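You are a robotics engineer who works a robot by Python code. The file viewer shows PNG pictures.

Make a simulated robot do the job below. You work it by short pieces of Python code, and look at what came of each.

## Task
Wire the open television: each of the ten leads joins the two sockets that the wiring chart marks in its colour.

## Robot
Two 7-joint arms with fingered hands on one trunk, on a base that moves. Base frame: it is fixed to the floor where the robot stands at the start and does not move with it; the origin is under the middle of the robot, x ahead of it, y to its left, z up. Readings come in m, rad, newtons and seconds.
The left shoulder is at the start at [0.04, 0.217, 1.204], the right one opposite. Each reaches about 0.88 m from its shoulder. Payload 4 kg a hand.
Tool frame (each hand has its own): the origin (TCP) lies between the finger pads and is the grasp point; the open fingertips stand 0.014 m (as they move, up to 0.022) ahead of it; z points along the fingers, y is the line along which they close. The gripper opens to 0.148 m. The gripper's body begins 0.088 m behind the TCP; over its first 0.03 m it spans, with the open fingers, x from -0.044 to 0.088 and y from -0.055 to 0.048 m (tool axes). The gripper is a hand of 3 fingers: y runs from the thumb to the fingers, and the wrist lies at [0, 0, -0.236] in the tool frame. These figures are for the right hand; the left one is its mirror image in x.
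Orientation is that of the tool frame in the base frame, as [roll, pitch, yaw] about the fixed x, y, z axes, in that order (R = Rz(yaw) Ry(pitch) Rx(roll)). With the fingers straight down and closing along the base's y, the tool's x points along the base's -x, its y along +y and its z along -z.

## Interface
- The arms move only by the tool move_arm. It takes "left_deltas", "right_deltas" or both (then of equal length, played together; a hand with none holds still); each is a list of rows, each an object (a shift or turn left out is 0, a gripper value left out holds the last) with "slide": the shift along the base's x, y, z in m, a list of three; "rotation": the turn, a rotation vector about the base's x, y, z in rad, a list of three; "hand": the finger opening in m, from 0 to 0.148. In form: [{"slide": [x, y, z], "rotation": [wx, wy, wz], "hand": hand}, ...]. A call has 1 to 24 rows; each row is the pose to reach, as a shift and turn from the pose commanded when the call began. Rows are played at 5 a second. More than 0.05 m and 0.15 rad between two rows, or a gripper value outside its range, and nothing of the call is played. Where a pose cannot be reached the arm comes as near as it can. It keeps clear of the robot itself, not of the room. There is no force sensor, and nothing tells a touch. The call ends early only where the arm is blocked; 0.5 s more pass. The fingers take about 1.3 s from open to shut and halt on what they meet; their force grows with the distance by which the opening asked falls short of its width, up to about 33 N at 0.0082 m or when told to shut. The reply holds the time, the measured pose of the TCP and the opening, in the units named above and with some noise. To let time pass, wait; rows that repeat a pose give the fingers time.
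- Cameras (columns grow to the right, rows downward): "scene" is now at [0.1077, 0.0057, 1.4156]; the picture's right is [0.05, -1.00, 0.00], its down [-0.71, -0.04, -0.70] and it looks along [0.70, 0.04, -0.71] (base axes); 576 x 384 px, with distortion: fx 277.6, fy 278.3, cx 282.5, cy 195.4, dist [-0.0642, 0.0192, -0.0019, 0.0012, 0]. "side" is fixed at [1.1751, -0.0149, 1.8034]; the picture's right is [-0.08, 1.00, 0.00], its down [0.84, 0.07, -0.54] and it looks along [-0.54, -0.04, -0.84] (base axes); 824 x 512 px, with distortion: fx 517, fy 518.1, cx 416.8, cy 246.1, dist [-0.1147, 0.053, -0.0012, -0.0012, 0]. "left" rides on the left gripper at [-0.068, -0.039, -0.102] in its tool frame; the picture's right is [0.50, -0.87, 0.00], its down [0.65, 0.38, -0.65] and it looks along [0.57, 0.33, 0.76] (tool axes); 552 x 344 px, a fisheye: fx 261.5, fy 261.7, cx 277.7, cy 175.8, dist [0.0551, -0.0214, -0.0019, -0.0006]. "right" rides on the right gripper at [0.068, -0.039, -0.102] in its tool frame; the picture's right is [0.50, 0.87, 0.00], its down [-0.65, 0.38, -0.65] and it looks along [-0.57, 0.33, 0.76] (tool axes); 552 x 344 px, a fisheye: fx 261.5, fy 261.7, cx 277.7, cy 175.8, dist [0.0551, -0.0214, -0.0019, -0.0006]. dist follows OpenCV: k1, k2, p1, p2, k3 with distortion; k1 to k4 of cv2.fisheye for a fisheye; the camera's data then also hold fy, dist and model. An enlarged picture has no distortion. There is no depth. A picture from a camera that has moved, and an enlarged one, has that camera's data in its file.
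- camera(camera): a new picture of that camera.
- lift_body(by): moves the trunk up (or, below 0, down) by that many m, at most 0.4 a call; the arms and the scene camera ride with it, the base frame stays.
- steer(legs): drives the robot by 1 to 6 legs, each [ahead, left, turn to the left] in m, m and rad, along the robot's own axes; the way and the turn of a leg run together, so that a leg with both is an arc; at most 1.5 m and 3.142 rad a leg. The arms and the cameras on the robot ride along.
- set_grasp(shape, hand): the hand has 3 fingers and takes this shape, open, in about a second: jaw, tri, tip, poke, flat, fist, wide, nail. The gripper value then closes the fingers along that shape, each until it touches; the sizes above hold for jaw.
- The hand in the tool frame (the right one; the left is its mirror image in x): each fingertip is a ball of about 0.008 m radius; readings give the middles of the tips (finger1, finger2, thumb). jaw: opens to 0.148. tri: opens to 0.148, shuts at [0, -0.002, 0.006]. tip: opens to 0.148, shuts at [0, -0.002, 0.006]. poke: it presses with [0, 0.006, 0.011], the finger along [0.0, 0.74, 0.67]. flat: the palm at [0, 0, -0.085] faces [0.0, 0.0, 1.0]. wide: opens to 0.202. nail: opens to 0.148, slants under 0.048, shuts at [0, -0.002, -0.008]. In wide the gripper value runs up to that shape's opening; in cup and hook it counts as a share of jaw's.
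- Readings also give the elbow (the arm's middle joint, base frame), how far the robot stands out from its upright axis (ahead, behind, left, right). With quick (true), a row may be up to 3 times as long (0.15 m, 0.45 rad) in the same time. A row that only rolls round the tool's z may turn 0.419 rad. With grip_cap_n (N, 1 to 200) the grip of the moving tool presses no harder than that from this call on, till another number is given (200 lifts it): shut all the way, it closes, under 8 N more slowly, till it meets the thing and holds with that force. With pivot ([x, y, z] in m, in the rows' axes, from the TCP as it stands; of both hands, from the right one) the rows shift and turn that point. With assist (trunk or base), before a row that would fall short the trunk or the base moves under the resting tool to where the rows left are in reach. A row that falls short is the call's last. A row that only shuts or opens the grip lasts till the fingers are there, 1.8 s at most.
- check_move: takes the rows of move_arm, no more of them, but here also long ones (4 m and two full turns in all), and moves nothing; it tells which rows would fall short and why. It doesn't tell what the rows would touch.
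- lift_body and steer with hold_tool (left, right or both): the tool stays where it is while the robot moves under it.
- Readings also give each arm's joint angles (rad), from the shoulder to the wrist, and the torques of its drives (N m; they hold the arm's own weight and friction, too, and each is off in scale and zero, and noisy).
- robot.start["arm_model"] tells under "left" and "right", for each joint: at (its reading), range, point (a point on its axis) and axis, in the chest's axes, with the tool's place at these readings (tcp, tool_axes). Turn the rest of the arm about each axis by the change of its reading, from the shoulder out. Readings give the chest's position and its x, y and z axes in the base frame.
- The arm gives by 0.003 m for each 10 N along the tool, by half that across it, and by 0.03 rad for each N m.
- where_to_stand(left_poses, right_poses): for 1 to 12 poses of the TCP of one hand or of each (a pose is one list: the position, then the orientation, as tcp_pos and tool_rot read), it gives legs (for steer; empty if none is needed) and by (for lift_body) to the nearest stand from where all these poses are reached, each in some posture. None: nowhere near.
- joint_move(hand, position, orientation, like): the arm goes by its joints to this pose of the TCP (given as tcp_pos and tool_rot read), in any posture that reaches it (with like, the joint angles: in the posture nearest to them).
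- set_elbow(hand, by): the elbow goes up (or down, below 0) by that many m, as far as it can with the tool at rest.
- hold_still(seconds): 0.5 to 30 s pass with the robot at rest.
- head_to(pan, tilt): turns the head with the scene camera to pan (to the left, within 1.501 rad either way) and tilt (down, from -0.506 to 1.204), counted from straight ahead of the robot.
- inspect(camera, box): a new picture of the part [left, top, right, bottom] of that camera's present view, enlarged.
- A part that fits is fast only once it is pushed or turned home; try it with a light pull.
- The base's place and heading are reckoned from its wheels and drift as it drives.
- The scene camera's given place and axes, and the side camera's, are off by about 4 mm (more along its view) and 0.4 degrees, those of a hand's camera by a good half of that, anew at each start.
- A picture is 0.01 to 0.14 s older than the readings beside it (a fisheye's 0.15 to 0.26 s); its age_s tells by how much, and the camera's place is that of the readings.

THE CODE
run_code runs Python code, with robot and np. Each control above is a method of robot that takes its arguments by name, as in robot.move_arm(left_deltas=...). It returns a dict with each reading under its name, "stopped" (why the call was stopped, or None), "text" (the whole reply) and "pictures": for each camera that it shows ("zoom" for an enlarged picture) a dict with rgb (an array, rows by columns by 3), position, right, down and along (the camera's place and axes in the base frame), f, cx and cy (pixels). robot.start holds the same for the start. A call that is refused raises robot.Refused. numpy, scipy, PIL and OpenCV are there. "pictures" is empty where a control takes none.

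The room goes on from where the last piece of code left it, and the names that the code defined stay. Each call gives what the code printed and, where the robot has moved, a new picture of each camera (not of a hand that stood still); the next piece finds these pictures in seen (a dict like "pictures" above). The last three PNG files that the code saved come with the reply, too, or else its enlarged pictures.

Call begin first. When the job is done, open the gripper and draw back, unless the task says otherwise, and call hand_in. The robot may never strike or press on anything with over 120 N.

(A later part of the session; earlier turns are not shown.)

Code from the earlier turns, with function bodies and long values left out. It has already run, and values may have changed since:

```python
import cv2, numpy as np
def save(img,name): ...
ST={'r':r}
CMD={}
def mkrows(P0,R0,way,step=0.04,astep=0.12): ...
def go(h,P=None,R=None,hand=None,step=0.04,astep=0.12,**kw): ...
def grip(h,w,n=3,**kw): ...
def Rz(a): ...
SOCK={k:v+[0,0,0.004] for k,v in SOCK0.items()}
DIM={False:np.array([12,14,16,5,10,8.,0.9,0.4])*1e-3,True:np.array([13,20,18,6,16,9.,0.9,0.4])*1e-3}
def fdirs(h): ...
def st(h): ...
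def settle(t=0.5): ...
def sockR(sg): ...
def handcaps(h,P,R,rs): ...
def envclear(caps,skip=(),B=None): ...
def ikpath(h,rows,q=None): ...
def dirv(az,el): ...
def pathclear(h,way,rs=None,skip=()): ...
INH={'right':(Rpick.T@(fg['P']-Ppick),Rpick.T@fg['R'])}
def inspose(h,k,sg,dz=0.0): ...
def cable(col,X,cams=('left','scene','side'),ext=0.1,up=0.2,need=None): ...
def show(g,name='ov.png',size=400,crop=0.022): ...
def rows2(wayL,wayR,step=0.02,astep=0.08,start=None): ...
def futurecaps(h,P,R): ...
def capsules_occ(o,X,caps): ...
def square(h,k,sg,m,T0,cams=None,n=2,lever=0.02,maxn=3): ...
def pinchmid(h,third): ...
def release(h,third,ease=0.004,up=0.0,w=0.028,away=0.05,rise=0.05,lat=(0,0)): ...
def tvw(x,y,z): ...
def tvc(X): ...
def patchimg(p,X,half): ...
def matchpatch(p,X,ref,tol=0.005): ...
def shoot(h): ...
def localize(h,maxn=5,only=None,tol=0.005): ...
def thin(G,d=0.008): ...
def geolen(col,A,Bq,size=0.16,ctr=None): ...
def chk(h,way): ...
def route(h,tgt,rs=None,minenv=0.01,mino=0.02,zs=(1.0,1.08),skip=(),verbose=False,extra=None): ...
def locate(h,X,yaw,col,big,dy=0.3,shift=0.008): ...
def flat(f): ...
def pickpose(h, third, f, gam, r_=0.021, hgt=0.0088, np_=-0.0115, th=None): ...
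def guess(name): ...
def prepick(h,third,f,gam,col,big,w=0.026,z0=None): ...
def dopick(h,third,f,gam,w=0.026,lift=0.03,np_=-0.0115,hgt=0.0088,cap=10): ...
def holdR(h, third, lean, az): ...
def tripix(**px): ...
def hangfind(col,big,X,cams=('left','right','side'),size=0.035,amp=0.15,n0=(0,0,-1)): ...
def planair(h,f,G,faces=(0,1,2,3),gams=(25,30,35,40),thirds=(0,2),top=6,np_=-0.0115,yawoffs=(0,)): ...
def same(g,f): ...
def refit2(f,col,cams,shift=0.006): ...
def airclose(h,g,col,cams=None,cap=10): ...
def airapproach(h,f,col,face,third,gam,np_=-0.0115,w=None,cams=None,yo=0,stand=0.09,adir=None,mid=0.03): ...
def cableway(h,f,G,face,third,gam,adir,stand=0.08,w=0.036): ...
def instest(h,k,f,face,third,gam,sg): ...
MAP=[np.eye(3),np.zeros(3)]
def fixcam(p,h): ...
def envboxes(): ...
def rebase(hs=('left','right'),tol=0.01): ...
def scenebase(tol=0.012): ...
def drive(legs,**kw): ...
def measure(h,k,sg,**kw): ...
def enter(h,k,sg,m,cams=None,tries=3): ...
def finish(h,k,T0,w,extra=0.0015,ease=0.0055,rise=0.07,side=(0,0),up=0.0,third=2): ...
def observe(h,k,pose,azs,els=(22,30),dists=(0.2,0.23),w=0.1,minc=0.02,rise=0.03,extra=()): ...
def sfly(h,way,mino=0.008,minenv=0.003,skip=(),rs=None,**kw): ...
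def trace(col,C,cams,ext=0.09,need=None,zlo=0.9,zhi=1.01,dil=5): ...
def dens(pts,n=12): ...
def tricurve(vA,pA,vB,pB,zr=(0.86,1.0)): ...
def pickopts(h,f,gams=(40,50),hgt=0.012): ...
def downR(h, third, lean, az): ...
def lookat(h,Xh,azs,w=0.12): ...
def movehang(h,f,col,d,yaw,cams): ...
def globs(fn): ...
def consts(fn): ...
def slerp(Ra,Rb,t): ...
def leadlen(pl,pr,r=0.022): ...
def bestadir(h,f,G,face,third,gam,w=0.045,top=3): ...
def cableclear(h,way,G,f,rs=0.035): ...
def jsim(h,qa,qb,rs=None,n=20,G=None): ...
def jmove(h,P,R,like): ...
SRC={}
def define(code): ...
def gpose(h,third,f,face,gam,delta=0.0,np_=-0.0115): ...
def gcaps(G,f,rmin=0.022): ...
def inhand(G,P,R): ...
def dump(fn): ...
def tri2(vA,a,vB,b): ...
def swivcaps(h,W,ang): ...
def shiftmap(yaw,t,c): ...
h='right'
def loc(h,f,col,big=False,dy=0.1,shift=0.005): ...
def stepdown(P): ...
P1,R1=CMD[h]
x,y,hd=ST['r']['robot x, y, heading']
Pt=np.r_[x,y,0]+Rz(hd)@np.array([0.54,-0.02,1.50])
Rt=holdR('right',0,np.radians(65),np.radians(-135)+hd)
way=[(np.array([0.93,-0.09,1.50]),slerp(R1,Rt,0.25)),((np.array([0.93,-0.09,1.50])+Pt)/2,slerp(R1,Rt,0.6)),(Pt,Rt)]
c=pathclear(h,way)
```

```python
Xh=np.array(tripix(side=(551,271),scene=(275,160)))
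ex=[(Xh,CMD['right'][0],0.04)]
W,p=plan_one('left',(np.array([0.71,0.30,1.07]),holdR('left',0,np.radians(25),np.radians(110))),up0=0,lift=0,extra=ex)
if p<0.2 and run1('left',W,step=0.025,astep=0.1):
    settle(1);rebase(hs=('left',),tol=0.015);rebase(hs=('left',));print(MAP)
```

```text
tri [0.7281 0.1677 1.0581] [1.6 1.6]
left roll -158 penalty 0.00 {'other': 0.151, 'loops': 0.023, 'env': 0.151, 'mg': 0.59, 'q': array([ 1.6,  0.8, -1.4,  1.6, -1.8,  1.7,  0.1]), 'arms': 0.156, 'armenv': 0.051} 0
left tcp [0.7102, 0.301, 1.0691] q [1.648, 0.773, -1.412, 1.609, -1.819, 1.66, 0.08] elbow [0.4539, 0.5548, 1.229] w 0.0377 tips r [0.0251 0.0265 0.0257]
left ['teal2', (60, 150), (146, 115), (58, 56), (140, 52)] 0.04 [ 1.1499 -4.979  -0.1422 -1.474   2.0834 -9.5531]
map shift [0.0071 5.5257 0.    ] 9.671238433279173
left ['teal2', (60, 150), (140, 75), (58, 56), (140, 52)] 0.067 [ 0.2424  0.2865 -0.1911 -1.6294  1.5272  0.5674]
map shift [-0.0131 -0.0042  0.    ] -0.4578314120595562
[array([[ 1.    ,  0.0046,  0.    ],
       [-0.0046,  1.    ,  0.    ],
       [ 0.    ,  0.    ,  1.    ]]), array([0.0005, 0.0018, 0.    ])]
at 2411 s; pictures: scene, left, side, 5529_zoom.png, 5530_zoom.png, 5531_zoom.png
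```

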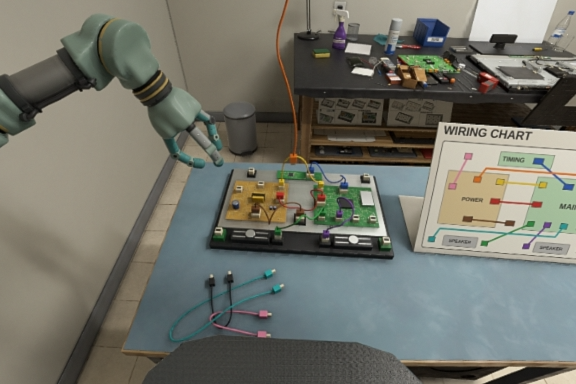

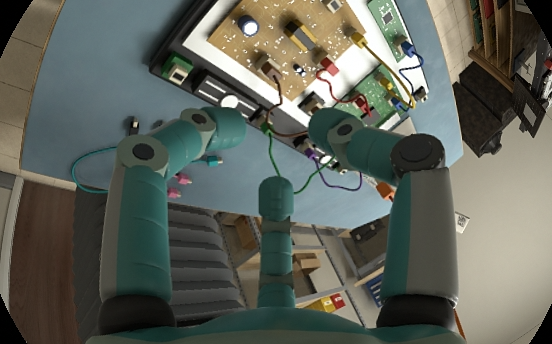

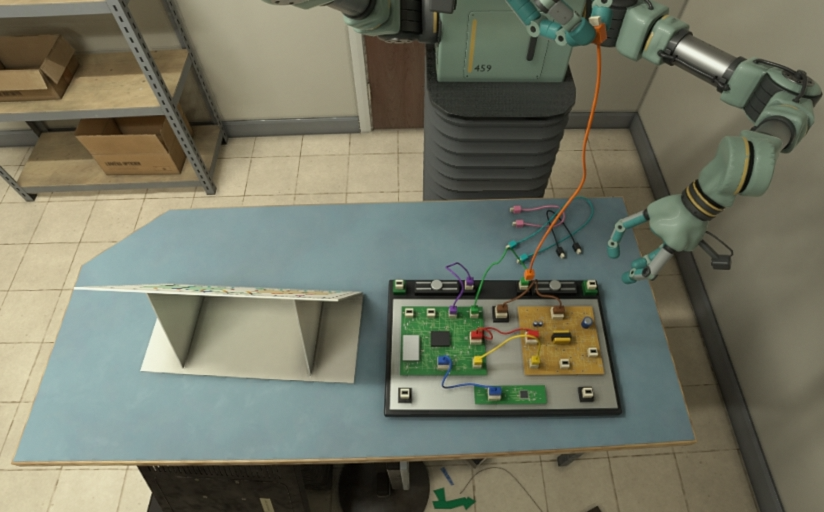

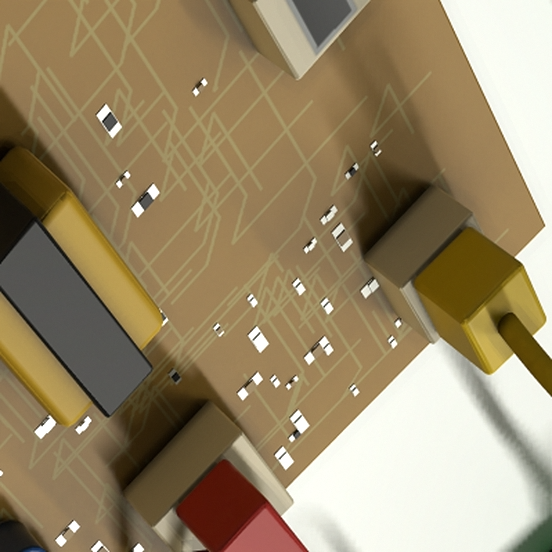

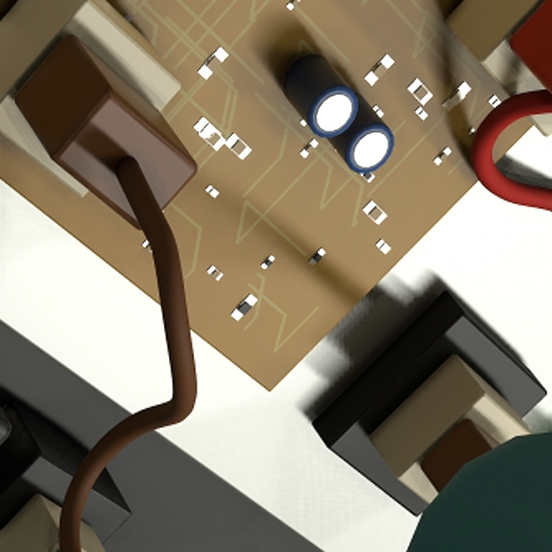

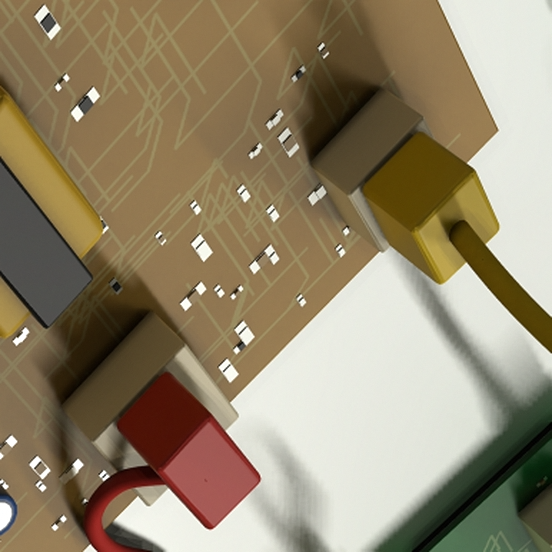

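```python
define('''
def blobpx(cam,X,col='orange',size=0.09):
    v=view(cam,X,size);im=v['rgb'];hsv=cv2.cvtColor(im,cv2.COLOR_RGB2HSV)
    return v,im,hsv
def swing(X,n=8,dt=0.5,lo=(5,150,110),hi=(16,255,255)):
    out=[]
    for i in range(n):
        r=robot.camera(camera='side')['pictures']['side'];hsv=cv2.cvtColor(r['rgb'],cv2.COLOR_RGB2HSV);M=cv2.inRange(hsv,np.array(lo),np.array(hi));M[:X[1]-30]=0;M[X[1]+25:]=0;M[:,:X[0]-50]=0;M[:,X[0]+50:]=0
        b=cv2.blur(M.astype(np.float32),(7,7));y,x=np.unravel_index(np.argmax(b),b.shape);out.append((int(x),int(y)));settle(dt)
    print(out)
''')
swing((540,272),n=10)
```

```text
[(529, 273), (529, 273), (529, 273), (529, 273), (529, 273), (529, 273), (529, 273), (529, 273), (529, 273), (529, 273)]
at 2416 s; pictures: scene, side
```

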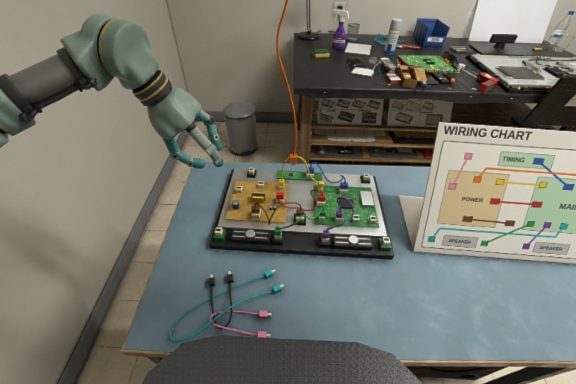

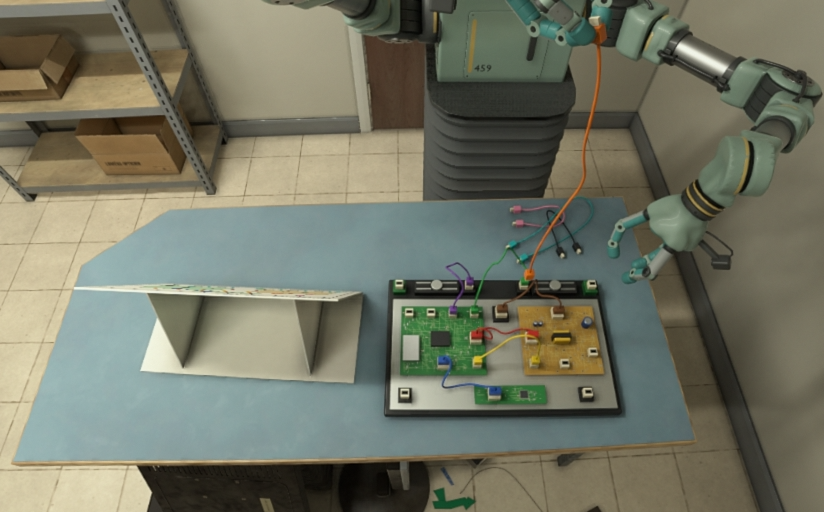

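```python
X0=np.array(tripix(side=(529,274),scene=(293,158)))
ff=findhang('orange',X0,amp=0.6);print(ff['inl'],ff['n'])
G=hangline('orange',ff,('side','scene'),up=0.25,ext=0.09);show(ff,size=300)
gtable('left',ff,G,gams=(16,22,28,34),thirds=(0,))
```

```text
tri [0.7381 0.1336 1.0596] [0. 0.]
('left', 'side', 'scene')
P [0.7382 0.1337 1.0506] n [ 0.0017  0.002  -1.    ] w [-0.1236  0.9923  0.0018] inl 173/222 rms 0.060 [-0.232   0.1257  0.1125  0.2247  0.6764 -0.2199  0.0077 -0.8024  0.1081]
173 222
lead 0.450 largest gap 0.205 [(0, 0, 16), (3, -1, 38), (0, 0, 59), (3, 0, 80), (0, 3, 101), (0, 6, 122), (-2, 10, 143), (-5, 16, 164), (-8, 22, 185), (-9, 23, 206), (-15, 29, 226), (-27, 28, 244), (-28, 24, 265), (-26, 20, 286), (-24, 15, 308), (-22, 11, 329), (-20, 7, 351), (-18, 2, 372), (-16, -1, 394), (-14, -5, 415), (-12, -9, 437)]
face 0 third 0 az   97   g16 cab -19.7 oth 150.3 gap 0  g22 cab -6.5 oth 169.9 gap 0  g28 cab  6.3 oth 191.8 gap 0  g34 cab 16.8 oth 215.3 gap 0
face 1 third 0 az    7   g16 cab -8.6 oth 153.1 gap 0  g22 cab  2.8 oth 173.3 gap 0  g28 cab 14.1 oth 195.6 gap 0  g34 cab 16.1 oth 219.4 gap 0
face 2 third 0 az  -82   g16 cab -2.5 oth 126.0 gap 0  g22 cab  8.9 oth 137.9 gap 0  g28 cab 17.8 oth 154.0 gap 0  g34 cab 17.4 oth 173.3 gap 0
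face 3 third 0 az -172   g16 cab -9.2 oth 122.9 gap 0  g22 cab  3.3 oth 134.1 gap 0  g28 cab 15.5 oth 149.7 gap 0  g34 cab 16.0 oth 168.6 gap 0
at 2416 s; pictures: ov.png
```

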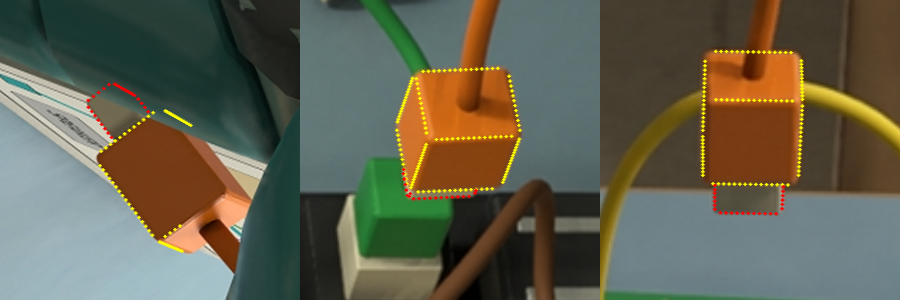

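```python
looptab('left','orange1',94,gams=(14,20),thirds=(0,));looptab('right','orange2',-175,gams=(14,20),thirds=(0,))
D=plan2('left',ff,G,'orange1',94,gams=(29,32),dls=(0,),thirds=(0,2),partner='orange2')
```

```text
left orange1 94 third 0 g 14 (0.009, 'power') {} (array([ 1.5,  0.2, -1.8,  0.6, -1.6,  1.6, -0.6]), 0.57, (0.1877, 'trafo'))
left orange1 94 third 0 g 20 (0.007, 'power') {} (array([ 1.4,  0.2, -1.4,  0.6, -2. ,  1.7, -0.7]), 0.6, (0.183, 'pink1'))
right orange2 -175 third 0 g 14 (0.0139, 'main') {} (array([ 1.5,  0.4, -1.7,  0.9,  1.9, -1.4, -1.1]), 0.75, (0.0237, 'chart'))
right orange2 -175 third 0 g 20 (0.0108, 'main') {} (array([ 1.5,  0.4, -1.6,  1.1,  1.7, -1.4, -1. ]), 0.84, (0.0264, 'chart'))
face 0 third 2 g32 d0 yaw 0 spot None gap 2 az -85 cab 0.015 oth 0.208 mg 0.58 0 0 [-1.9  1.7  2.1] [-1.8  1.6  1.3]
face 0 third 0 g32 d0 yaw 0 spot None gap 0 az -85 cab 0.015 oth 0.208 mg 0.58 0 0 [-1.8  1.5  0. ] [-1.6  1.6 -0.8]
face 0 third 2 g29 d0 yaw 0 spot None gap 2 az -85 cab 0.008 oth 0.197 mg 0.60 0 0 [-1.9  1.7  2.1] [-1.8  1.6  1.4]
face 0 third 0 g29 d0 yaw 0 spot None gap 0 az -85 cab 0.008 oth 0.197 mg 0.60 0 0 [-1.8  1.6  0. ] [-1.7  1.6 -0.7]
{'ik': 8}
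at 2416 s; pictures: none, as the robot has not moved
```

```python
d=mkd('left',ff,G,0,0,30)
g=airgrab('left',d,'orange',moved=True)
if 'left' in INH: grip('left',0.0,n=1,grip_cap_n=7);insinfo('left','orange1')
```

```text
('left', 'side', 'scene')
P [0.7382 0.1337 1.0506] n [ 0.0018  0.0019 -1.    ] w [-0.1234  0.9924  0.0017] inl 170/224 rms 0.058 [-0.2  0.1  0.1  0.2  0.7 -0.2  0.  -0.8  0.1]
1 lead 0.042 loops 0.095 True (0.1195, 'plug_brown1') 0.241 (0.2822, 'table') True
left tcp [0.7301, 0.2024, 1.0594] q [1.59, 0.565, -1.381, 1.477, -1.749, 1.597, -0.059] elbow [0.5012, 0.4943, 1.2092] w 0.0407 tips r [0.0277 0.0278 0.0284]
('left', 'side', 'scene')
P [0.7389 0.1323 1.0523] n [-0.0101  0.0076 -0.9999] w [-0.1204  0.9927  0.0088] inl 169/227 rms 0.054 [-0.2 -0.3  0.3  0.3  0.8 -0.1 -0.1 -0.5 -0.2]
P [0.7394 0.1326 1.0525] n [-0.0028  0.0106 -0.9999] w [-0.1125  0.9936  0.0108] inl 150/190 rms 0.052 [-0.  -0.5  0.1  0.   0.5 -0.1]
P [0.7383 0.1325 1.0521] n [-0.0002  0.01   -0.9999] w [-0.1094  0.994   0.01  ] inl 153/191 rms 0.047 [-0.8 -0.8  0.4  0.8  0.8 -0.4]
err tool mm [ 0.5 -0.6 -0.8] rot 0.3
0.0088
P [0.737  0.1304 1.0534] n [-0.0343 -0.1027 -0.9941] w [-0.1261  0.9872 -0.0976] inl 82/100 rms 0.050 [-0.5931 -0.1558  0.4376  0.5524  0.1088 -0.3887]
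z in plug [-0.04 -0.4   0.91] tips [[-3.1, 12.5, -5.3], [10.8, 0.8, -8.8], [-11.7, 2.2, -9.3]]
left tcp [0.7381, 0.1409, 1.0637] q [1.607, 0.419, -1.389, 1.408, -1.772, 1.583, 0.017] elbow [0.5242, 0.4504, 1.2158] w 0.0089 tips r [0.0052 0.0152 0.0107]
left orange1 sg 1 third az 92 gap az -87 (0.0056, 'power') {'green': 0.134, 'purple': 0.196, 'brown': 0.062, 'red': 0.055, 'yellow': 0.047, 'blue': 0.125} (array([ 1.36,  0.26, -1.3 ,  0.72, -1.98,  1.63, -0.66]), 0.66)
left orange1 sg -1 third az -87 gap az 92 (-0.0074, 'plug_yellow1') {'green': 0.074, 'purple': 0.086, 'brown': 0.048, 'red': 0.05, 'yellow': -0.019, 'blue': 0.078} None
at 2428 s; pictures: scene, left, side, ov.png
```

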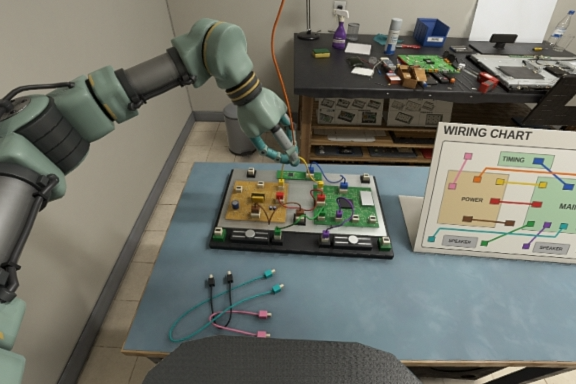

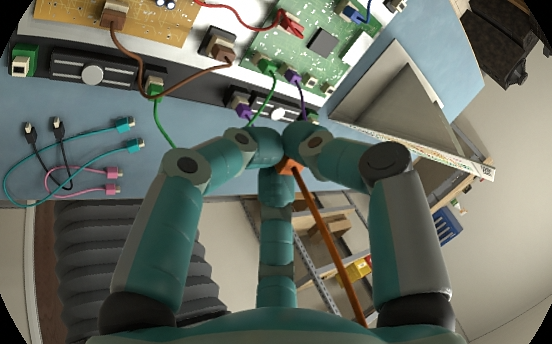

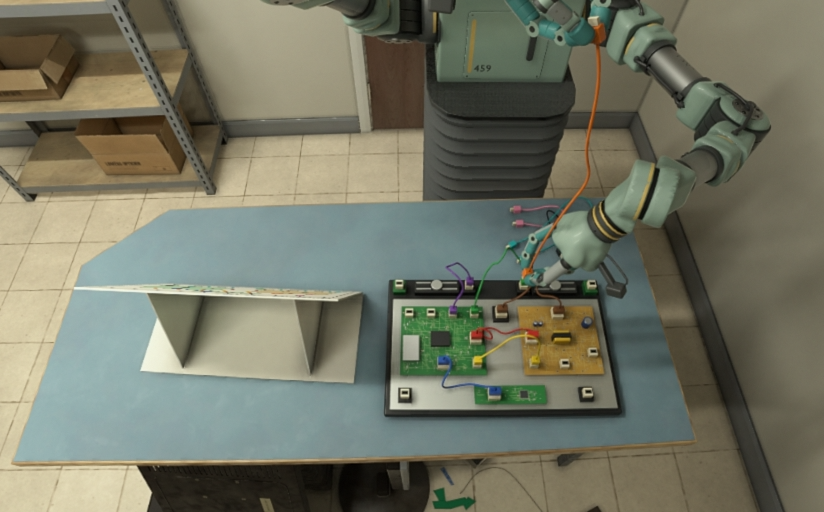

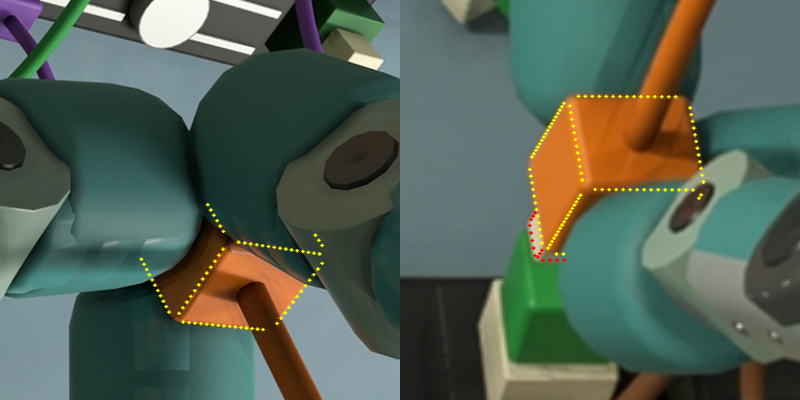

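```python
define('''
def swaplong(b,Tb,Ta,Rus,L=0.43,sep=0.12,azb=(95,110,125),lnb=(60,70),rhos=(0,-20,20)):
    a=OTHER[b];s=1 if b=='left' else -1;Pb,Rb=CMD[b];Pa,Ra=CMD[a];res={a:[],b:[]};ts=(0.2,0.4,0.6,0.8,1)
    for h,P0,R0,T,Rs,sg in ((b,Pb,Rb,Tb,[downR(b,GAP[b],np.radians(ln),s*np.radians(az))@Rz(np.radians(rho)) for az in azb for ln in lnb for rho in rhos],s),(a,Pa,Ra,Ta,Rus,-s)):
        for i,Rt in enumerate(Rs):
            for lg in (False,True):
                ro=rollof(R0,Rt,lg)
                if abs(ro)>4.2: continue
                way=[(P0+(T-P0)*t+np.array([0,sg*sep*np.sin(np.pi*t),0]),rotpath(R0,Rt,t,lg)) for t in ts]
                qs,ok=ikpath(h,mkrows(P0,R0,way,step=0.06,astep=0.3),q=np.array(ST['r'][h+'_joint angles']))
                if not ok: continue
                qs=np.array(qs);mg=min(margin(h,q) for q in qs);w6=np.abs(qs[:,5]).min()
                if mg<0.05 or w6<0.35 or (np.sign(qs[:,5])!=np.sign(qs[0,5])).any(): continue
                res[h].append((min(mg,0.35)-0.03*abs(ro)-0.002*i,way,int(np.degrees(ro)),qs[-1].round(1),i))
        res[h].sort(key=lambda x:-x[0]);print(h,[(x[2],x[3].tolist(),x[4]) for x in res[h][:2]])
    if not(res[a] and res[b]): return []
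    Ws=[{b:x[1],a:y[1]} for x in res[b][:2] for y in res[a][:2]]
    rows=rows2(Ws[0]['left'],Ws[0]['right'],step=0.04,astep=0.4);print([int(np.linalg.norm(backpt('left',*r['left'])-backpt('right',*r['right']))*1000) for r in rows],[int(np.degrees(leadlen2(r['left'],r['right'])[1])) for r in rows])
    return Ws
''')
Ws=swaplong('left',np.array([0.70,0.16,1.50]),np.array([0.70,0.05,1.10]),[downR('right',0,np.radians(ln),np.radians(az)) for az in (-95,-80,-110) for ln in (78,68)])
```

```text
left [(-158, [2.1, 0.3, -1.1, 0.7, -1.3, 1.9, 2.6], 5), (138, [2.2, 0.5, -1.1, 1.2, -1.6, 1.6, -2.2], 13)]
right []
at 2428 s; pictures: none, as the robot has not moved
```

```python
h='right';P0,R0=CMD[h];q0=np.array(ST['r'][h+'_joint angles']);ts=(0.2,0.4,0.6,0.8,1)
for T in (np.array([0.70,0.05,1.10]),np.array([0.76,0.08,1.10])):
 for az,ln in ((-95,70),(-120,70),(-140,70),(-95,58)):
  Rt=downR(h,0,np.radians(ln),np.radians(az))
  for lg in (False,True):
    way=[(P0+(T-P0)*t+np.array([0,-0.12*np.sin(np.pi*t),0]),rotpath(R0,Rt,t,lg)) for t in ts]
    qs,ok=ikpath(h,mkrows(P0,R0,way,step=0.06,astep=0.3),q=q0.copy());qs=np.array(qs)
    if ok: print(T,az,ln,int(np.degrees(rollof(R0,Rt,lg))),'mg %.2f'%min(margin(h,q) for q in qs),'q6 %.2f'%qs[:,5].max(),qs[-1].round(1),elbowz(h,qs[-1]).round(2))
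```

```text
[0.7  0.05 1.1 ] -95 70 166 mg 0.03 q6 -0.63 [ 1.6  0.9 -1.7  1.8  2.8 -0.6  0. ] [ 0.5  -0.38  1.21]
[0.7  0.05 1.1 ] -120 70 176 mg 0.32 q6 -0.34 [ 1.6  1.  -1.6  2.2  1.  -0.4  1.9] [ 0.48 -0.4   1.2 ]
[0.7  0.05 1.1 ] -140 70 183 mg 0.11 q6 -0.74 [ 1.5  0.9 -1.5  2.4  0.7 -1.1  2.7] [ 0.51 -0.37  1.18]
[0.7  0.05 1.1 ] -95 58 163 mg 0.15 q6 -0.67 [ 1.9  0.8 -2.   1.8  2.7 -0.7  0.2] [ 0.51 -0.36  1.27]
[0.76 0.08 1.1 ] -95 70 166 mg 0.03 q6 -0.76 [ 1.6  0.8 -1.6  1.5  2.8 -0.8  0.1] [ 0.54 -0.33  1.2 ]
[0.76 0.08 1.1 ] -120 70 176 mg 0.53 q6 -0.20 [ 1.6  0.8 -1.7  2.   1.1 -0.3  1.7] [ 0.52 -0.36  1.21]
[0.76 0.08 1.1 ] -140 70 -176 mg 0.03 q6 -0.30 [ 2.1  0.6 -2.3  2.2  0.2 -0.8 -3. ] [ 0.54 -0.29  1.33]
[0.76 0.08 1.1 ] -140 70 183 mg 0.33 q6 -0.69 [ 1.4  0.8 -1.5  2.2  0.7 -1.   2.5] [ 0.54 -0.34  1.17]
[0.76 0.08 1.1 ] -95 58 163 mg 0.03 q6 -0.79 [ 1.8  0.7 -1.9  1.5  2.8 -0.8  0.2] [ 0.55 -0.31  1.26]
at 2428 s; pictures: none, as the robot has not moved
```

```python
Ws=swaplong('left',np.array([0.745,0.11,1.515]),np.array([0.69,0.04,1.11]),[downR('right',0,np.radians(ln),np.radians(az)) for az in (-135,-142,-128) for ln in (72,66)],azb=(110,125,140),lnb=(62,72))
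if Ws: ok=run2(Ws,step=0.016,astep=0.08);print(ok)
```

```text
left [(139, [2.2, 0.3, -1.1, 0.9, -1.6, 1.5, -2.3], 7), (150, [2.1, 0.3, -1.0, 0.8, -1.5, 1.5, -2.6], 4)]
right [(179, [1.7, 1.0, -1.7, 2.3, 0.9, -0.7, 2.2], 5), (179, [1.5, 1.0, -1.5, 2.3, 0.7, -0.7, 2.2], 4)]
[376, 335, 306, 282, 272, 277, 267, 269, 282, 279, 288, 310, 333, 368, 413] [142, 135, 128, 124, 122, 122, 125, 130, 136, 143, 151, 160, 169, 178, 171]
{'env': (0.148, 'plug_brown2'), 'hands': 0.1947, 'dist': 0.413, 'arm': (0.2277, 'chart'), 'body': 0.211, 'ikleft': True, 'ikright': True, 'L': 0.598, 'th': 178, 'loops': 0.096}
left tcp [0.7447, 0.1107, 1.5157] q [2.203, 0.279, -1.152, 0.944, -1.639, 1.538, -2.295] elbow [0.4662, 0.397, 1.425] w 0.0081 tips r [0.0045 0.0158 0.0114]
right tcp [0.6899, 0.0401, 1.1079] q [1.611, 0.99, -1.604, 2.328, 0.927, -0.752, 2.208] elbow [0.4861, -0.4012, 1.2133] w 0.0144 tips r [0.0031 0.0128 0.0137]
True
at 2441 s; pictures: scene, right, left, side
```

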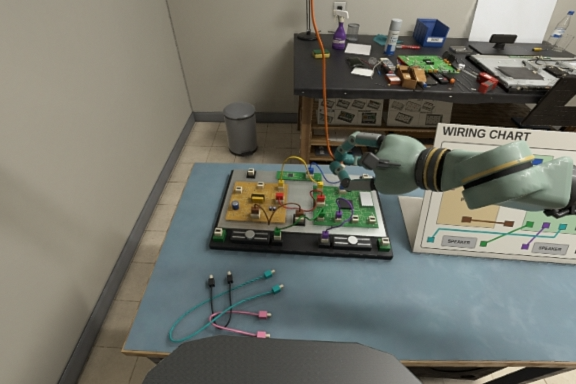

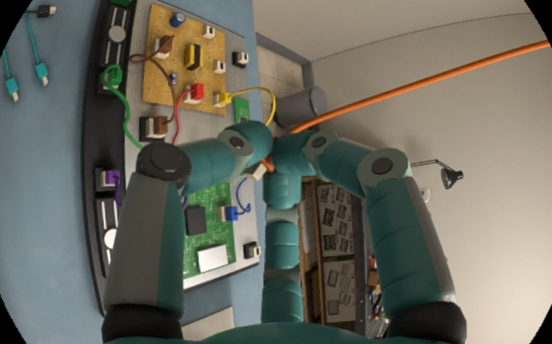

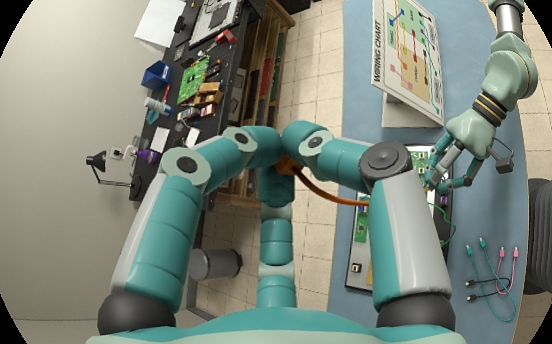

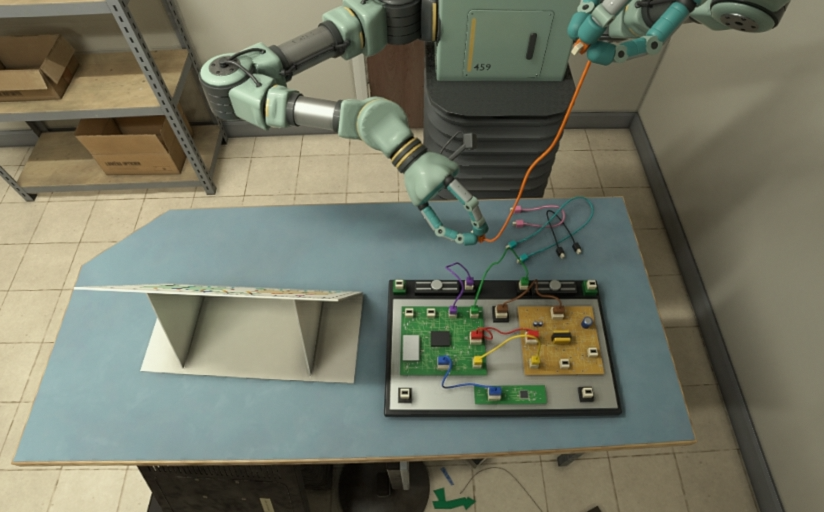

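```python
h='right';grip(h,0.06,n=4,grip_cap_n=10);INH.pop(h,None);GAP.pop(h,None)
P0,R0=CMD[h];go(h,P0-R0[:,2]*0.05+np.array([0,-0.02,0]),step=0.012);settle(4)
X0=CMD['left'][0]+np.array([0,0.01,-0.45])
V=np.asarray(cable('orange',X0-np.array([0,0,0.03]),cams=('side','scene'),ext=0.1,up=0.12));V=V[V[:,2]>1.0];n=(np.linalg.norm(V[:,None]-V[None],axis=2)<0.008).sum(1);X0=V[np.argmax(n)];X0=V[np.linalg.norm(V-X0,axis=1)<0.012].mean(0);print(X0)
ff=findhang('orange',X0,amp=0.9);print(ff['inl'],ff['n'])
G=hangline('orange',ff,('side','scene'),up=0.25,ext=0.09);show(ff,size=300)
gtable('right',ff,G,gams=(12,18,24,30),thirds=(0,))
```

```text
[0.7148 0.1472 1.0819]
('side', 'scene')
P [0.715  0.1469 1.0749] n [ 0.0619 -0.059  -0.9963] w [ 0.1566  0.9865 -0.0487] inl 137/185 rms 0.056 [-0.2257  0.6271  0.0903  0.2259 -0.6274 -0.0885]
137 185
lead 0.426 largest gap 0.202 [(-1, 1, 16), (2, 0, 37), (1, 0, 58), (2, 2, 80), (5, 2, 101), (9, 2, 122), (6, 0, 144), (9, 0, 165), (15, 1, 186), (20, 2, 206), (15, 0, 227), (16, -3, 249), (17, -7, 270), (18, -10, 292), (19, -14, 314), (20, -17, 335), (21, -21, 357), (22, -24, 379), (23, -28, 401), (24, -31, 422)]
face 0 third 0 az   78   g12 cab -11.2 oth 121.1 gap 0  g18 cab  0.3 oth 135.3 gap 0  g24 cab 11.3 oth 153.2 gap 0  g30 cab 14.9 oth 168.2 gap 0
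face 1 third 0 az  -10   g12 cab -35.1 oth 103.9 gap 0  g18 cab -22.5 oth 111.6 gap 0  g24 cab -10.5 oth 124.6 gap 0  g30 cab  1.0 oth 141.8 gap 0
face 2 third 0 az  -96   g12 cab -19.1 oth 117.9 gap 0  g18 cab -6.9 oth 130.4 gap 0  g24 cab  5.6 oth 144.6 gap 0  g30 cab 13.6 oth 161.1 gap 0
face 3 third 0 az  172   g12 cab -0.9 oth 138.1 gap 0  g18 cab 11.3 oth 150.2 gap 0  g24 cab 14.7 oth 141.8 gap 0  g30 cab 14.4 oth 137.4 gap 0
at 2449 s; pictures: scene, right, side, ov.png
```

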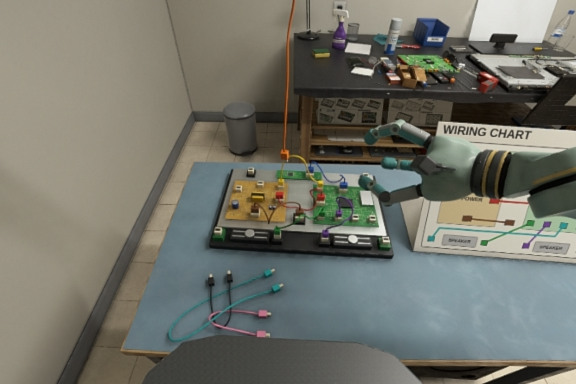

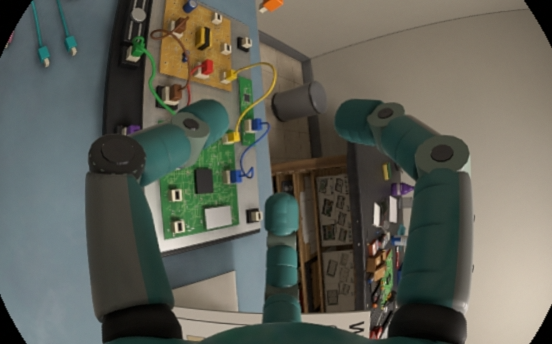

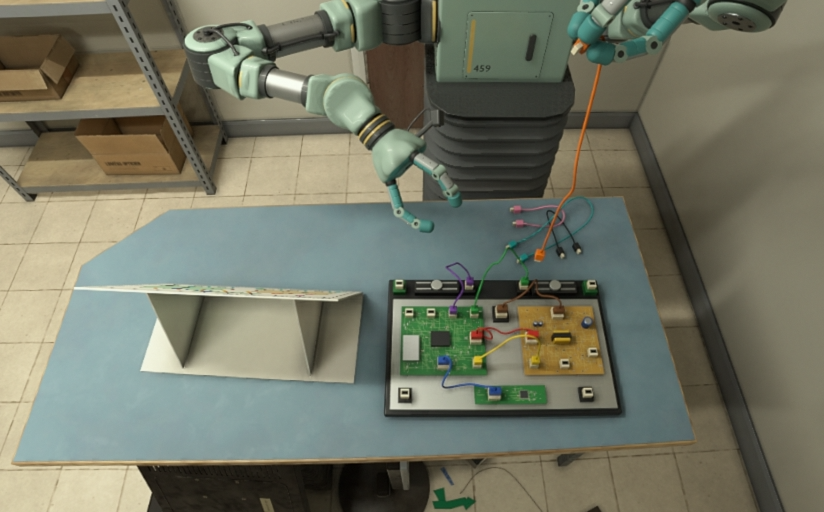

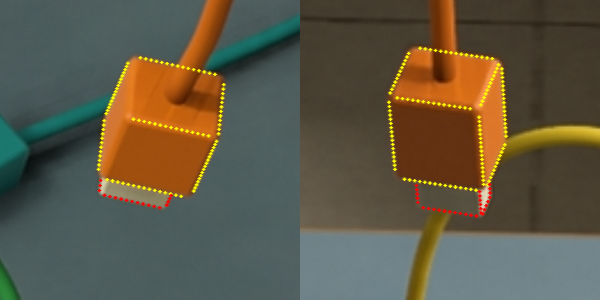

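```python
fs=dict(P=SOCK['orange2'],R=sockR(1),D=DIM[False]);Bc=[b for b in envboxes() if b[0].startswith('chart')]
for third in (0,2):
    fc=min(range(4),key=lambda fc:-(gpose('right',2,fs,fc,0)[1]@fdirs('right')[2])@dirv(np.radians(-175),0))
    for gm in (14,20):
        P,R=gpose('right',third,fs,fc,np.radians(gm),0);W=P-0.236*R[:,2]
        print(third,gm,envclear(handcaps('right',P,R,[0.021]*3),B=Bc),[envclear(swivcaps('right',W,np.radians(a)),B=Bc)[0] for a in (40,60,80)])
D=plan2('right',ff,G,'orange2',-175,gams=(18,21),dls=(0,),thirds=(0,2),partner='orange1',spots=(None,(0.72,0.08,1.07)))
```

```text
0 14 (0.0215, 'chart') [0.0287, 0.0259, 0.0237]
0 20 (0.0172, 'chart') [0.0315, 0.029, 0.0268]
2 14 (0.0269, 'chart') [0.0287, 0.0259, 0.0237]
2 20 (0.0265, 'chart') [0.0315, 0.029, 0.0269]
face 3 third 0 g21 d0 yaw 0 spot None gap 0 az 4 cab 0.013 oth 0.112 mg 0.42 0 0 [ 2.2 -1.6  0.1] [ 1.8 -1.3 -1. ]
face 3 third 0 g21 d0 yaw 0 spot (0.72, 0.08, 1.07) gap 0 az 4 cab 0.013 oth 0.129 mg 0.58 0 0 [ 2.1 -1.6  0.1] [ 1.8 -1.3 -1. ]
face 3 third 2 g21 d0 yaw 0 spot (0.72, 0.08, 1.07) gap 2 az 4 cab 0.013 oth 0.129 mg 0.60 0 0 [ 2.1 -1.6  2.2] [ 1.8 -1.3  1.1]
face 3 third 2 g21 d0 yaw 0 spot None gap 2 az 4 cab 0.013 oth 0.112 mg 0.43 0 0 [ 2.2 -1.6  2.2] [ 1.8 -1.3  1.1]
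face 3 third 2 g18 d0 yaw 0 spot None gap 2 az 4 cab 0.011 oth 0.113 mg 0.43 0 0 [ 2.2 -1.6  2.2] [ 1.9 -1.3  1.1]
face 3 third 2 g18 d0 yaw 0 spot (0.72, 0.08, 1.07) gap 2 az 4 cab 0.011 oth 0.129 mg 0.60 0 0 [ 2.1 -1.6  2.1] [ 1.9 -1.3  1.1]
face 3 third 0 g18 d0 yaw 0 spot None gap 0 az 4 cab 0.011 oth 0.113 mg 0.43 0 0 [ 2.2 -1.6  0.1] [ 1.9 -1.3 -1. ]
face 3 third 0 g18 d0 yaw 0 spot (0.72, 0.08, 1.07) gap 0 az 4 cab 0.011 oth 0.129 mg 0.60 0 0 [ 2.1 -1.6  0. ] [ 1.9 -1.3 -1. ]
{'cable': 8, 'ik': 4}
at 2449 s; pictures: none, as the robot has not moved
```

```python
d=mkd('right',ff,G,3,0,19)
W,p=plan_one('right',(d['so'][0]+np.array([-0.02,-0.02,0.01]),d['so'][1]),up0=0,lift=0,extra=[(a,b,0.02) for a,b,r_ in linecaps(G)[::3]+plugcaps(ff)],rs=0.037)
if p<0.2 and run1('right',W,step=0.02):
    g=airgrab('right',d,'orange',moved=True)
    if 'right' in INH: grip('right',0.0,n=1,grip_cap_n=7);insinfo('right','orange2')
```

```text
right roll -132 penalty 0.00 {'other': 0.119, 'loops': 0.03, 'env': 0.15, 'mg': 0.12, 'q': array([ 2.2,  0. , -1.9,  1.8,  2.3, -1.6,  0.3]), 'arms': 0.153, 'armenv': 0.144} 18
right tcp [0.6231, 0.1413, 1.103] q [2.241, 0.054, -1.923, 1.868, 2.248, -1.566, 0.293] elbow [0.5246, -0.0992, 1.421] w 0.0606 tips r [0.0369 0.0384 0.0379]
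('right', 'side')
P [0.7135 0.1425 1.0733] n [ 0.051  -0.0843 -0.9951] w [ 0.1663  0.9832 -0.0748] inl 168/187 rms 0.052 [-0.1 -0.9  0.   0.1  0.9 -0. ]
1 lead 0.044 loops 0.098 True (0.1573, 'plug_green2') 0.1157 (0.3374, 'chart') True
right tcp [0.6422, 0.1554, 1.0917] q [2.196, 0.002, -1.943, 1.761, 2.25, -1.585, 0.255] elbow [0.5311, -0.0801, 1.4053] w 0.0386 tips r [0.0282 0.0276 0.0277]
('right', 'side')
P [0.7149 0.1429 1.0756] n [ 0.0492 -0.0796 -0.9956] w [ 0.1805  0.9811 -0.0695] inl 85/117 rms 0.053 [-0.  -0.   0.2  0.   0.  -0.2]
P [0.7149 0.1432 1.0747] n [ 0.0526 -0.0851 -0.995 ] w [ 0.1657  0.9833 -0.0754] inl 139/168 rms 0.055 [ 0.5  0.2  0.1 -0.5 -0.2 -0.1]
P [0.7135 0.1427 1.0733] n [ 0.0489 -0.0863 -0.9951] w [ 0.1701  0.9824 -0.0768] inl 146/172 rms 0.055 [-0.  -0.7  0.1  0.   0.7 -0.1]
err tool mm [ 0.7 -0.3 -0. ] rot 0.4
0.0097
P [0.717  0.1462 1.0763] n [ 0.1528 -0.1222 -0.9807] w [ 0.2099  0.9737 -0.0887] inl 64/91 rms 0.052 [ 0.3506 -0.5793 -0.1018 -0.2431  0.7304  0.22  ]
z in plug [-0.22  0.03  0.97] tips [[12.0, -3.9, -10.0], [3.3, 8.7, -12.1], [4.3, -12.8, -10.8]]
right tcp [0.7047, 0.1446, 1.0881] q [2.107, 0.033, -1.957, 1.58, 2.21, -1.623, 0.089] elbow [0.5499, -0.0893, 1.3783] w 0.0107 tips r [0.0029 0.0147 0.0095]
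right orange2 sg 1 third az -173 gap az 6 (0.0145, 'chart') {'green': 0.166, 'purple': 0.134, 'brown': 0.21, 'red': 0.138, 'yellow': 0.109, 'blue': 0.043} (array([ 1.35,  0.35, -1.24,  0.84,  1.69, -1.69, -1.15]), 0.75)
right orange2 sg -1 third az 6 gap az -173 (0.0161, 'plate') {'green': 0.172, 'purple': 0.155, 'brown': 0.205, 'red': 0.127, 'yellow': 0.097, 'blue': 0.034} None
at 2493 s; pictures: scene, right, side, ov.png
```

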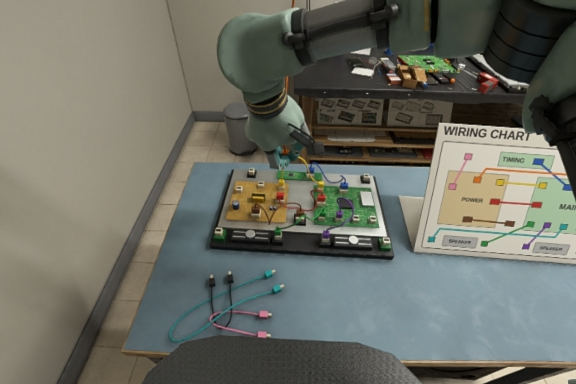

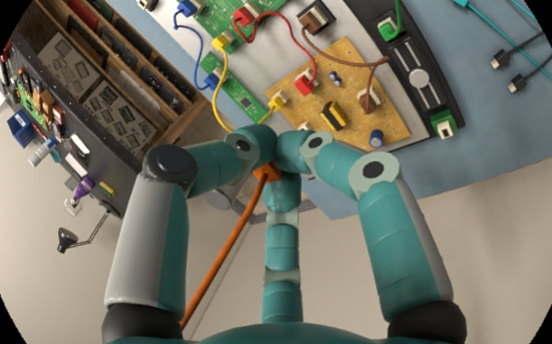

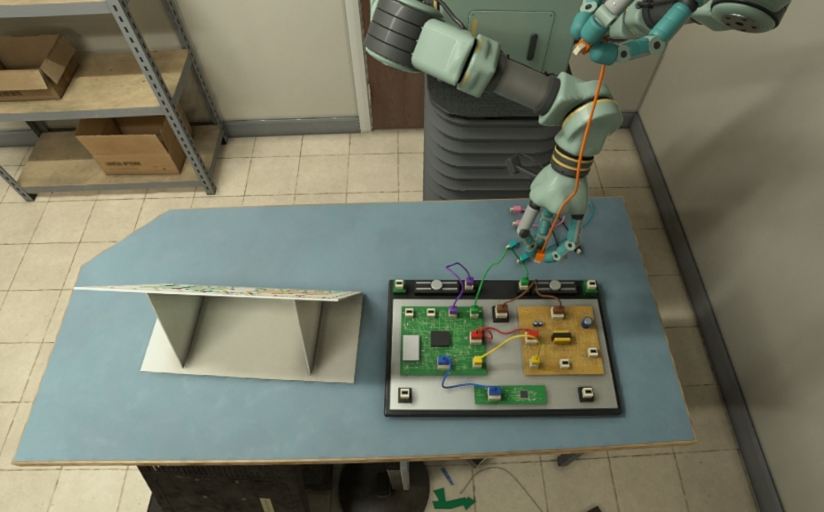

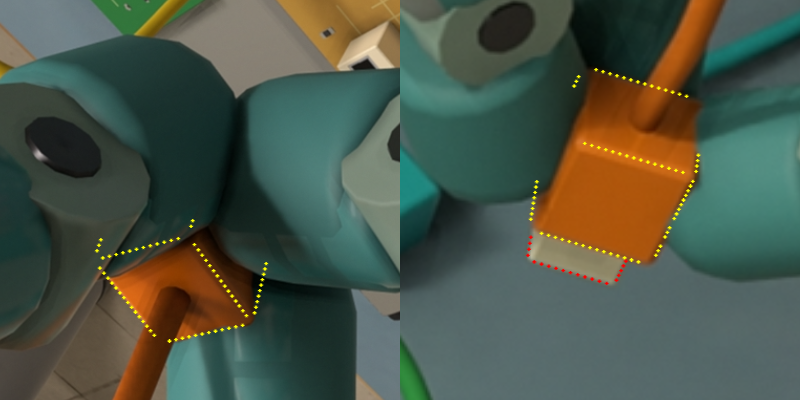

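```python
Pi,Ri=inspose('left','orange1',1,0.008);ql=np.array([1.36,0.26,-1.3,0.72,-1.98,1.63,-0.66]);qr=np.array([1.35,0.35,-1.24,0.84,1.69,-1.69,-1.15])
s=SRC['holdscan'];s=s[s.find('def holdscan'):];s=s[:s.find('    return out')+14]
s=s.replace("-5*max(d['L']-0.2,0)","-5*max(d['L']-Lmax+0.035,0)")
define(s+'\n')
o1=holdscan('right','orange1',(Pi,Ri),azr=(215,300),dr=(0.12,0.22),zr=(0.96,1.06),N=30000,lar=(160,280),lnr=(0.1,0.9),Lmax=0.42,thmax=2.2)
holdarms('right',o1,qr,'left',(Pi,Ri),ql)
```

```text
{'fov': 23876, 'own': 1496, 'reach': 2009, 'L': 942, 'env chart': 29} 1648
[ 91.   5. 965.] [ 0.15  0.72 -0.67] L 0.216 th 66 own 0.0061 vis 0.0031 el 18 dist 0.27 caz 252 loops 0.016 oth 0.086
[161. -59. 978.] [ 0.51  0.55 -0.66] L 0.308 th 123 own 0.0171 vis 0.0031 el 18 dist 0.29 caz 251 loops 0.029 oth 0.150
[145. -47. 969.] [ 0.48  0.49 -0.73] L 0.290 th 119 own 0.0099 vis 0.0031 el 19 dist 0.28 caz 247 loops 0.015 oth 0.137
[119.  -6. 972.] [ 0.19  0.74 -0.65] L 0.234 th 90 own 0.0118 vis 0.0031 el 18 dist 0.27 caz 249 loops 0.015 oth 0.095
[117.  -3. 973.] [ 0.07  0.74 -0.67] L 0.226 th 84 own 0.0054 vis 0.0031 el 20 dist 0.27 caz 251 loops 0.015 oth 0.091
[120. -27. 987.] [ 0.21  0.67 -0.71] L 0.253 th 87 own 0.0102 vis 0.0031 el 21 dist 0.30 caz 255 loops 0.024 oth 0.117
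[ 60.  26. 981.] [-0.11  0.76 -0.64] L 0.215 th 57 own 0.0252 vis 0.0031 el 21 dist 0.25 caz 253 loops 0.022 oth 0.086
[ 98. -15. 981.] [ 0.37  0.59 -0.72] L 0.243 th 80 own 0.0054 vis 0.0031 el 22 dist 0.29 caz 248 loops 0.026 oth 0.104
0 [ 1.1  0.5 -1.   1.6  1.8 -1.3 -1.3] mg 0.91 hand (0.0349, 'plug_brown2') arm (0.0784, 'chart') arms 0.266 elbow z 1.05
1 [ 1.1  0.6 -1.1  1.6  1.4 -1.2 -0.4] mg 0.87 hand (0.0468, 'plug_blue1') arm (0.0818, 'chart') arms 0.287 elbow z 1.07
2 [ 1.2  0.6 -1.1  1.7  1.4 -1.3 -0.2] mg 0.84 hand (0.0382, 'plug_yellow2') arm (0.1, 'chart') arms 0.270 elbow z 1.08
3 [ 1.1  0.5 -0.9  1.5  1.8 -1.3 -0.9] mg 0.90 hand (0.0383, 'plug_red2') arm (0.0599, 'chart') arms 0.273 elbow z 1.06
4 [ 1.1  0.4 -0.9  1.4  2.  -1.4 -1. ] mg 0.85 hand (0.0392, 'plug_red2') arm (0.0485, 'chart') arms 0.268 elbow z 1.07
5 [ 1.1  0.5 -1.   1.5  1.8 -1.4 -1. ] mg 0.93 hand (0.0573, 'plug_red2') arm (0.0707, 'chart') arms 0.287 elbow z 1.08
6 [ 1.1  0.4 -0.9  1.4  2.1 -1.5 -1.6] mg 0.72 hand (0.0509, 'plug_brown2') arm (0.0692, 'chart') arms 0.253 elbow z 1.06
7 [ 1.1  0.6 -1.1  1.8  1.5 -1.3 -0.9] mg 0.74 hand (0.0527, 'plug_brown2') arm (0.121, 'chart') arms 0.276 elbow z 1.08
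at 2493 s; pictures: none, as the robot has not moved
```

```python
Ph,Rh=o1[5]['P'],o1[5]['R']
W=plan_pair(dict(left=(Pi,Ri),right=(Ph,Rh)),N=250,Lmax=0.45,lift=0.09,final=0.05)
rows=rows2(W['left'],W['right'],step=0.04,astep=0.4)
print([(int(leadlen2(r['left'],r['right'])[0]*1000),int(leadlen(r['left'],r['right'])*1000),int(np.degrees(leadlen2(r['left'],r['right'])[1]))) for r in rows]);print(ev(rows))
```

```text
rolls {'left': -133, 'right': -12} {'left': False, 'right': False}
cost 0.00 {'hands': 0.056, 'L': np.float64(0.395), 'th': 86, 'loops': 0.05, 'left': 0.7, 'right': 0.55, 'arms': 0.056} 21
[(431, 399, 67), (404, 370, 69), (379, 342, 70), (355, 315, 71), (332, 289, 72), (309, 264, 74), (288, 240, 78), (267, 218, 81), (247, 196, 79), (228, 176, 74), (213, 159, 75), (205, 149, 77), (204, 150, 79), (213, 164, 81), (230, 187, 84), (252, 215, 86), (252, 215, 86), (252, 215, 86)]
{'env': (0.0537, 'orange1'), 'hands': 0.0569, 'dist': 0.385, 'arm': (0.0933, 'chart'), 'body': 0.247, 'ikleft': True, 'qleft': array([ 1.52,  0.3 , -1.51,  0.77, -1.76,  1.62, -0.61]), 'ikright': True, 'qright': array([ 1.5 ,  0.62, -1.44,  1.53,  2.03, -1.07, -1.11]), 'L': 0.431, 'th': 87, 'loops': 0.05}
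at 2493 s; pictures: none, as the robot has not moved
```

```python
(Pl,Rl),(Pr,Rr_)=CMD['left'],CMD['right'];up=np.array([0,0,1.])
WL=[np.array([0.77,0.15,1.48]),np.array([0.80,0.21,1.38]),np.array([0.81,0.27,1.24]),np.array([0.825,0.26,1.10]),Pi+up*0.05]
WR=[np.array([0.73,0.08,1.10]),np.array([0.76,0.01,1.11]),np.array([0.77,0.0,1.10]),np.array([0.78,0.02,1.08]),Ph+up*0.05]
W=dict(left=[(p,rotpath(Rl,Ri,t)) for p,t in zip(WL,(0.15,0.4,0.7,0.95,1))],right=[(p,rotpath(Rr_,Rh,t)) for p,t in zip(WR,(0.2,0.5,0.8,1,1))])
rows=rows2(W['left'],W['right'],step=0.04,astep=0.4)
print([(int(leadlen2(r['left'],r['right'])[0]*1000),int(leadlen(r['left'],r['right'])*1000),int(np.degrees(leadlen2(r['left'],r['right'])[1]))) for r in rows])
ok=run2([W],step=0.016);print(ok)
```

```text
[(442, 409, 69), (435, 397, 71), (424, 382, 73), (417, 372, 74), (414, 366, 75), (416, 365, 76), (406, 353, 77), (399, 343, 77), (394, 337, 77), (392, 336, 78), (371, 315, 77), (351, 297, 77), (335, 283, 77), (323, 273, 77), (300, 252, 79), (280, 235, 81), (264, 222, 83), (252, 215, 86)]
{'env': (0.0537, 'orange1'), 'hands': 0.1166, 'dist': 0.406, 'arm': (0.0933, 'chart'), 'body': 0.248, 'ikleft': True, 'ikright': True, 'L': 0.451, 'th': 87, 'loops': 0.05}
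left tcp [0.8278, 0.2376, 0.9654] q [1.504, 0.311, -1.461, 0.815, -1.815, 1.637, -0.588] elbow [0.5414, 0.4161, 1.1833] w 0.0089 tips r [0.0048 0.0152 0.0108]
right tcp [0.7895, 0.0836, 1.0349] q [1.511, 0.63, -1.459, 1.564, 2.009, -1.042, -1.082] elbow [0.5625, -0.2936, 1.1861] w 0.0109 tips r [0.0046 0.0157 0.0114]
True
at 2505 s; pictures: scene, right, left, side
```

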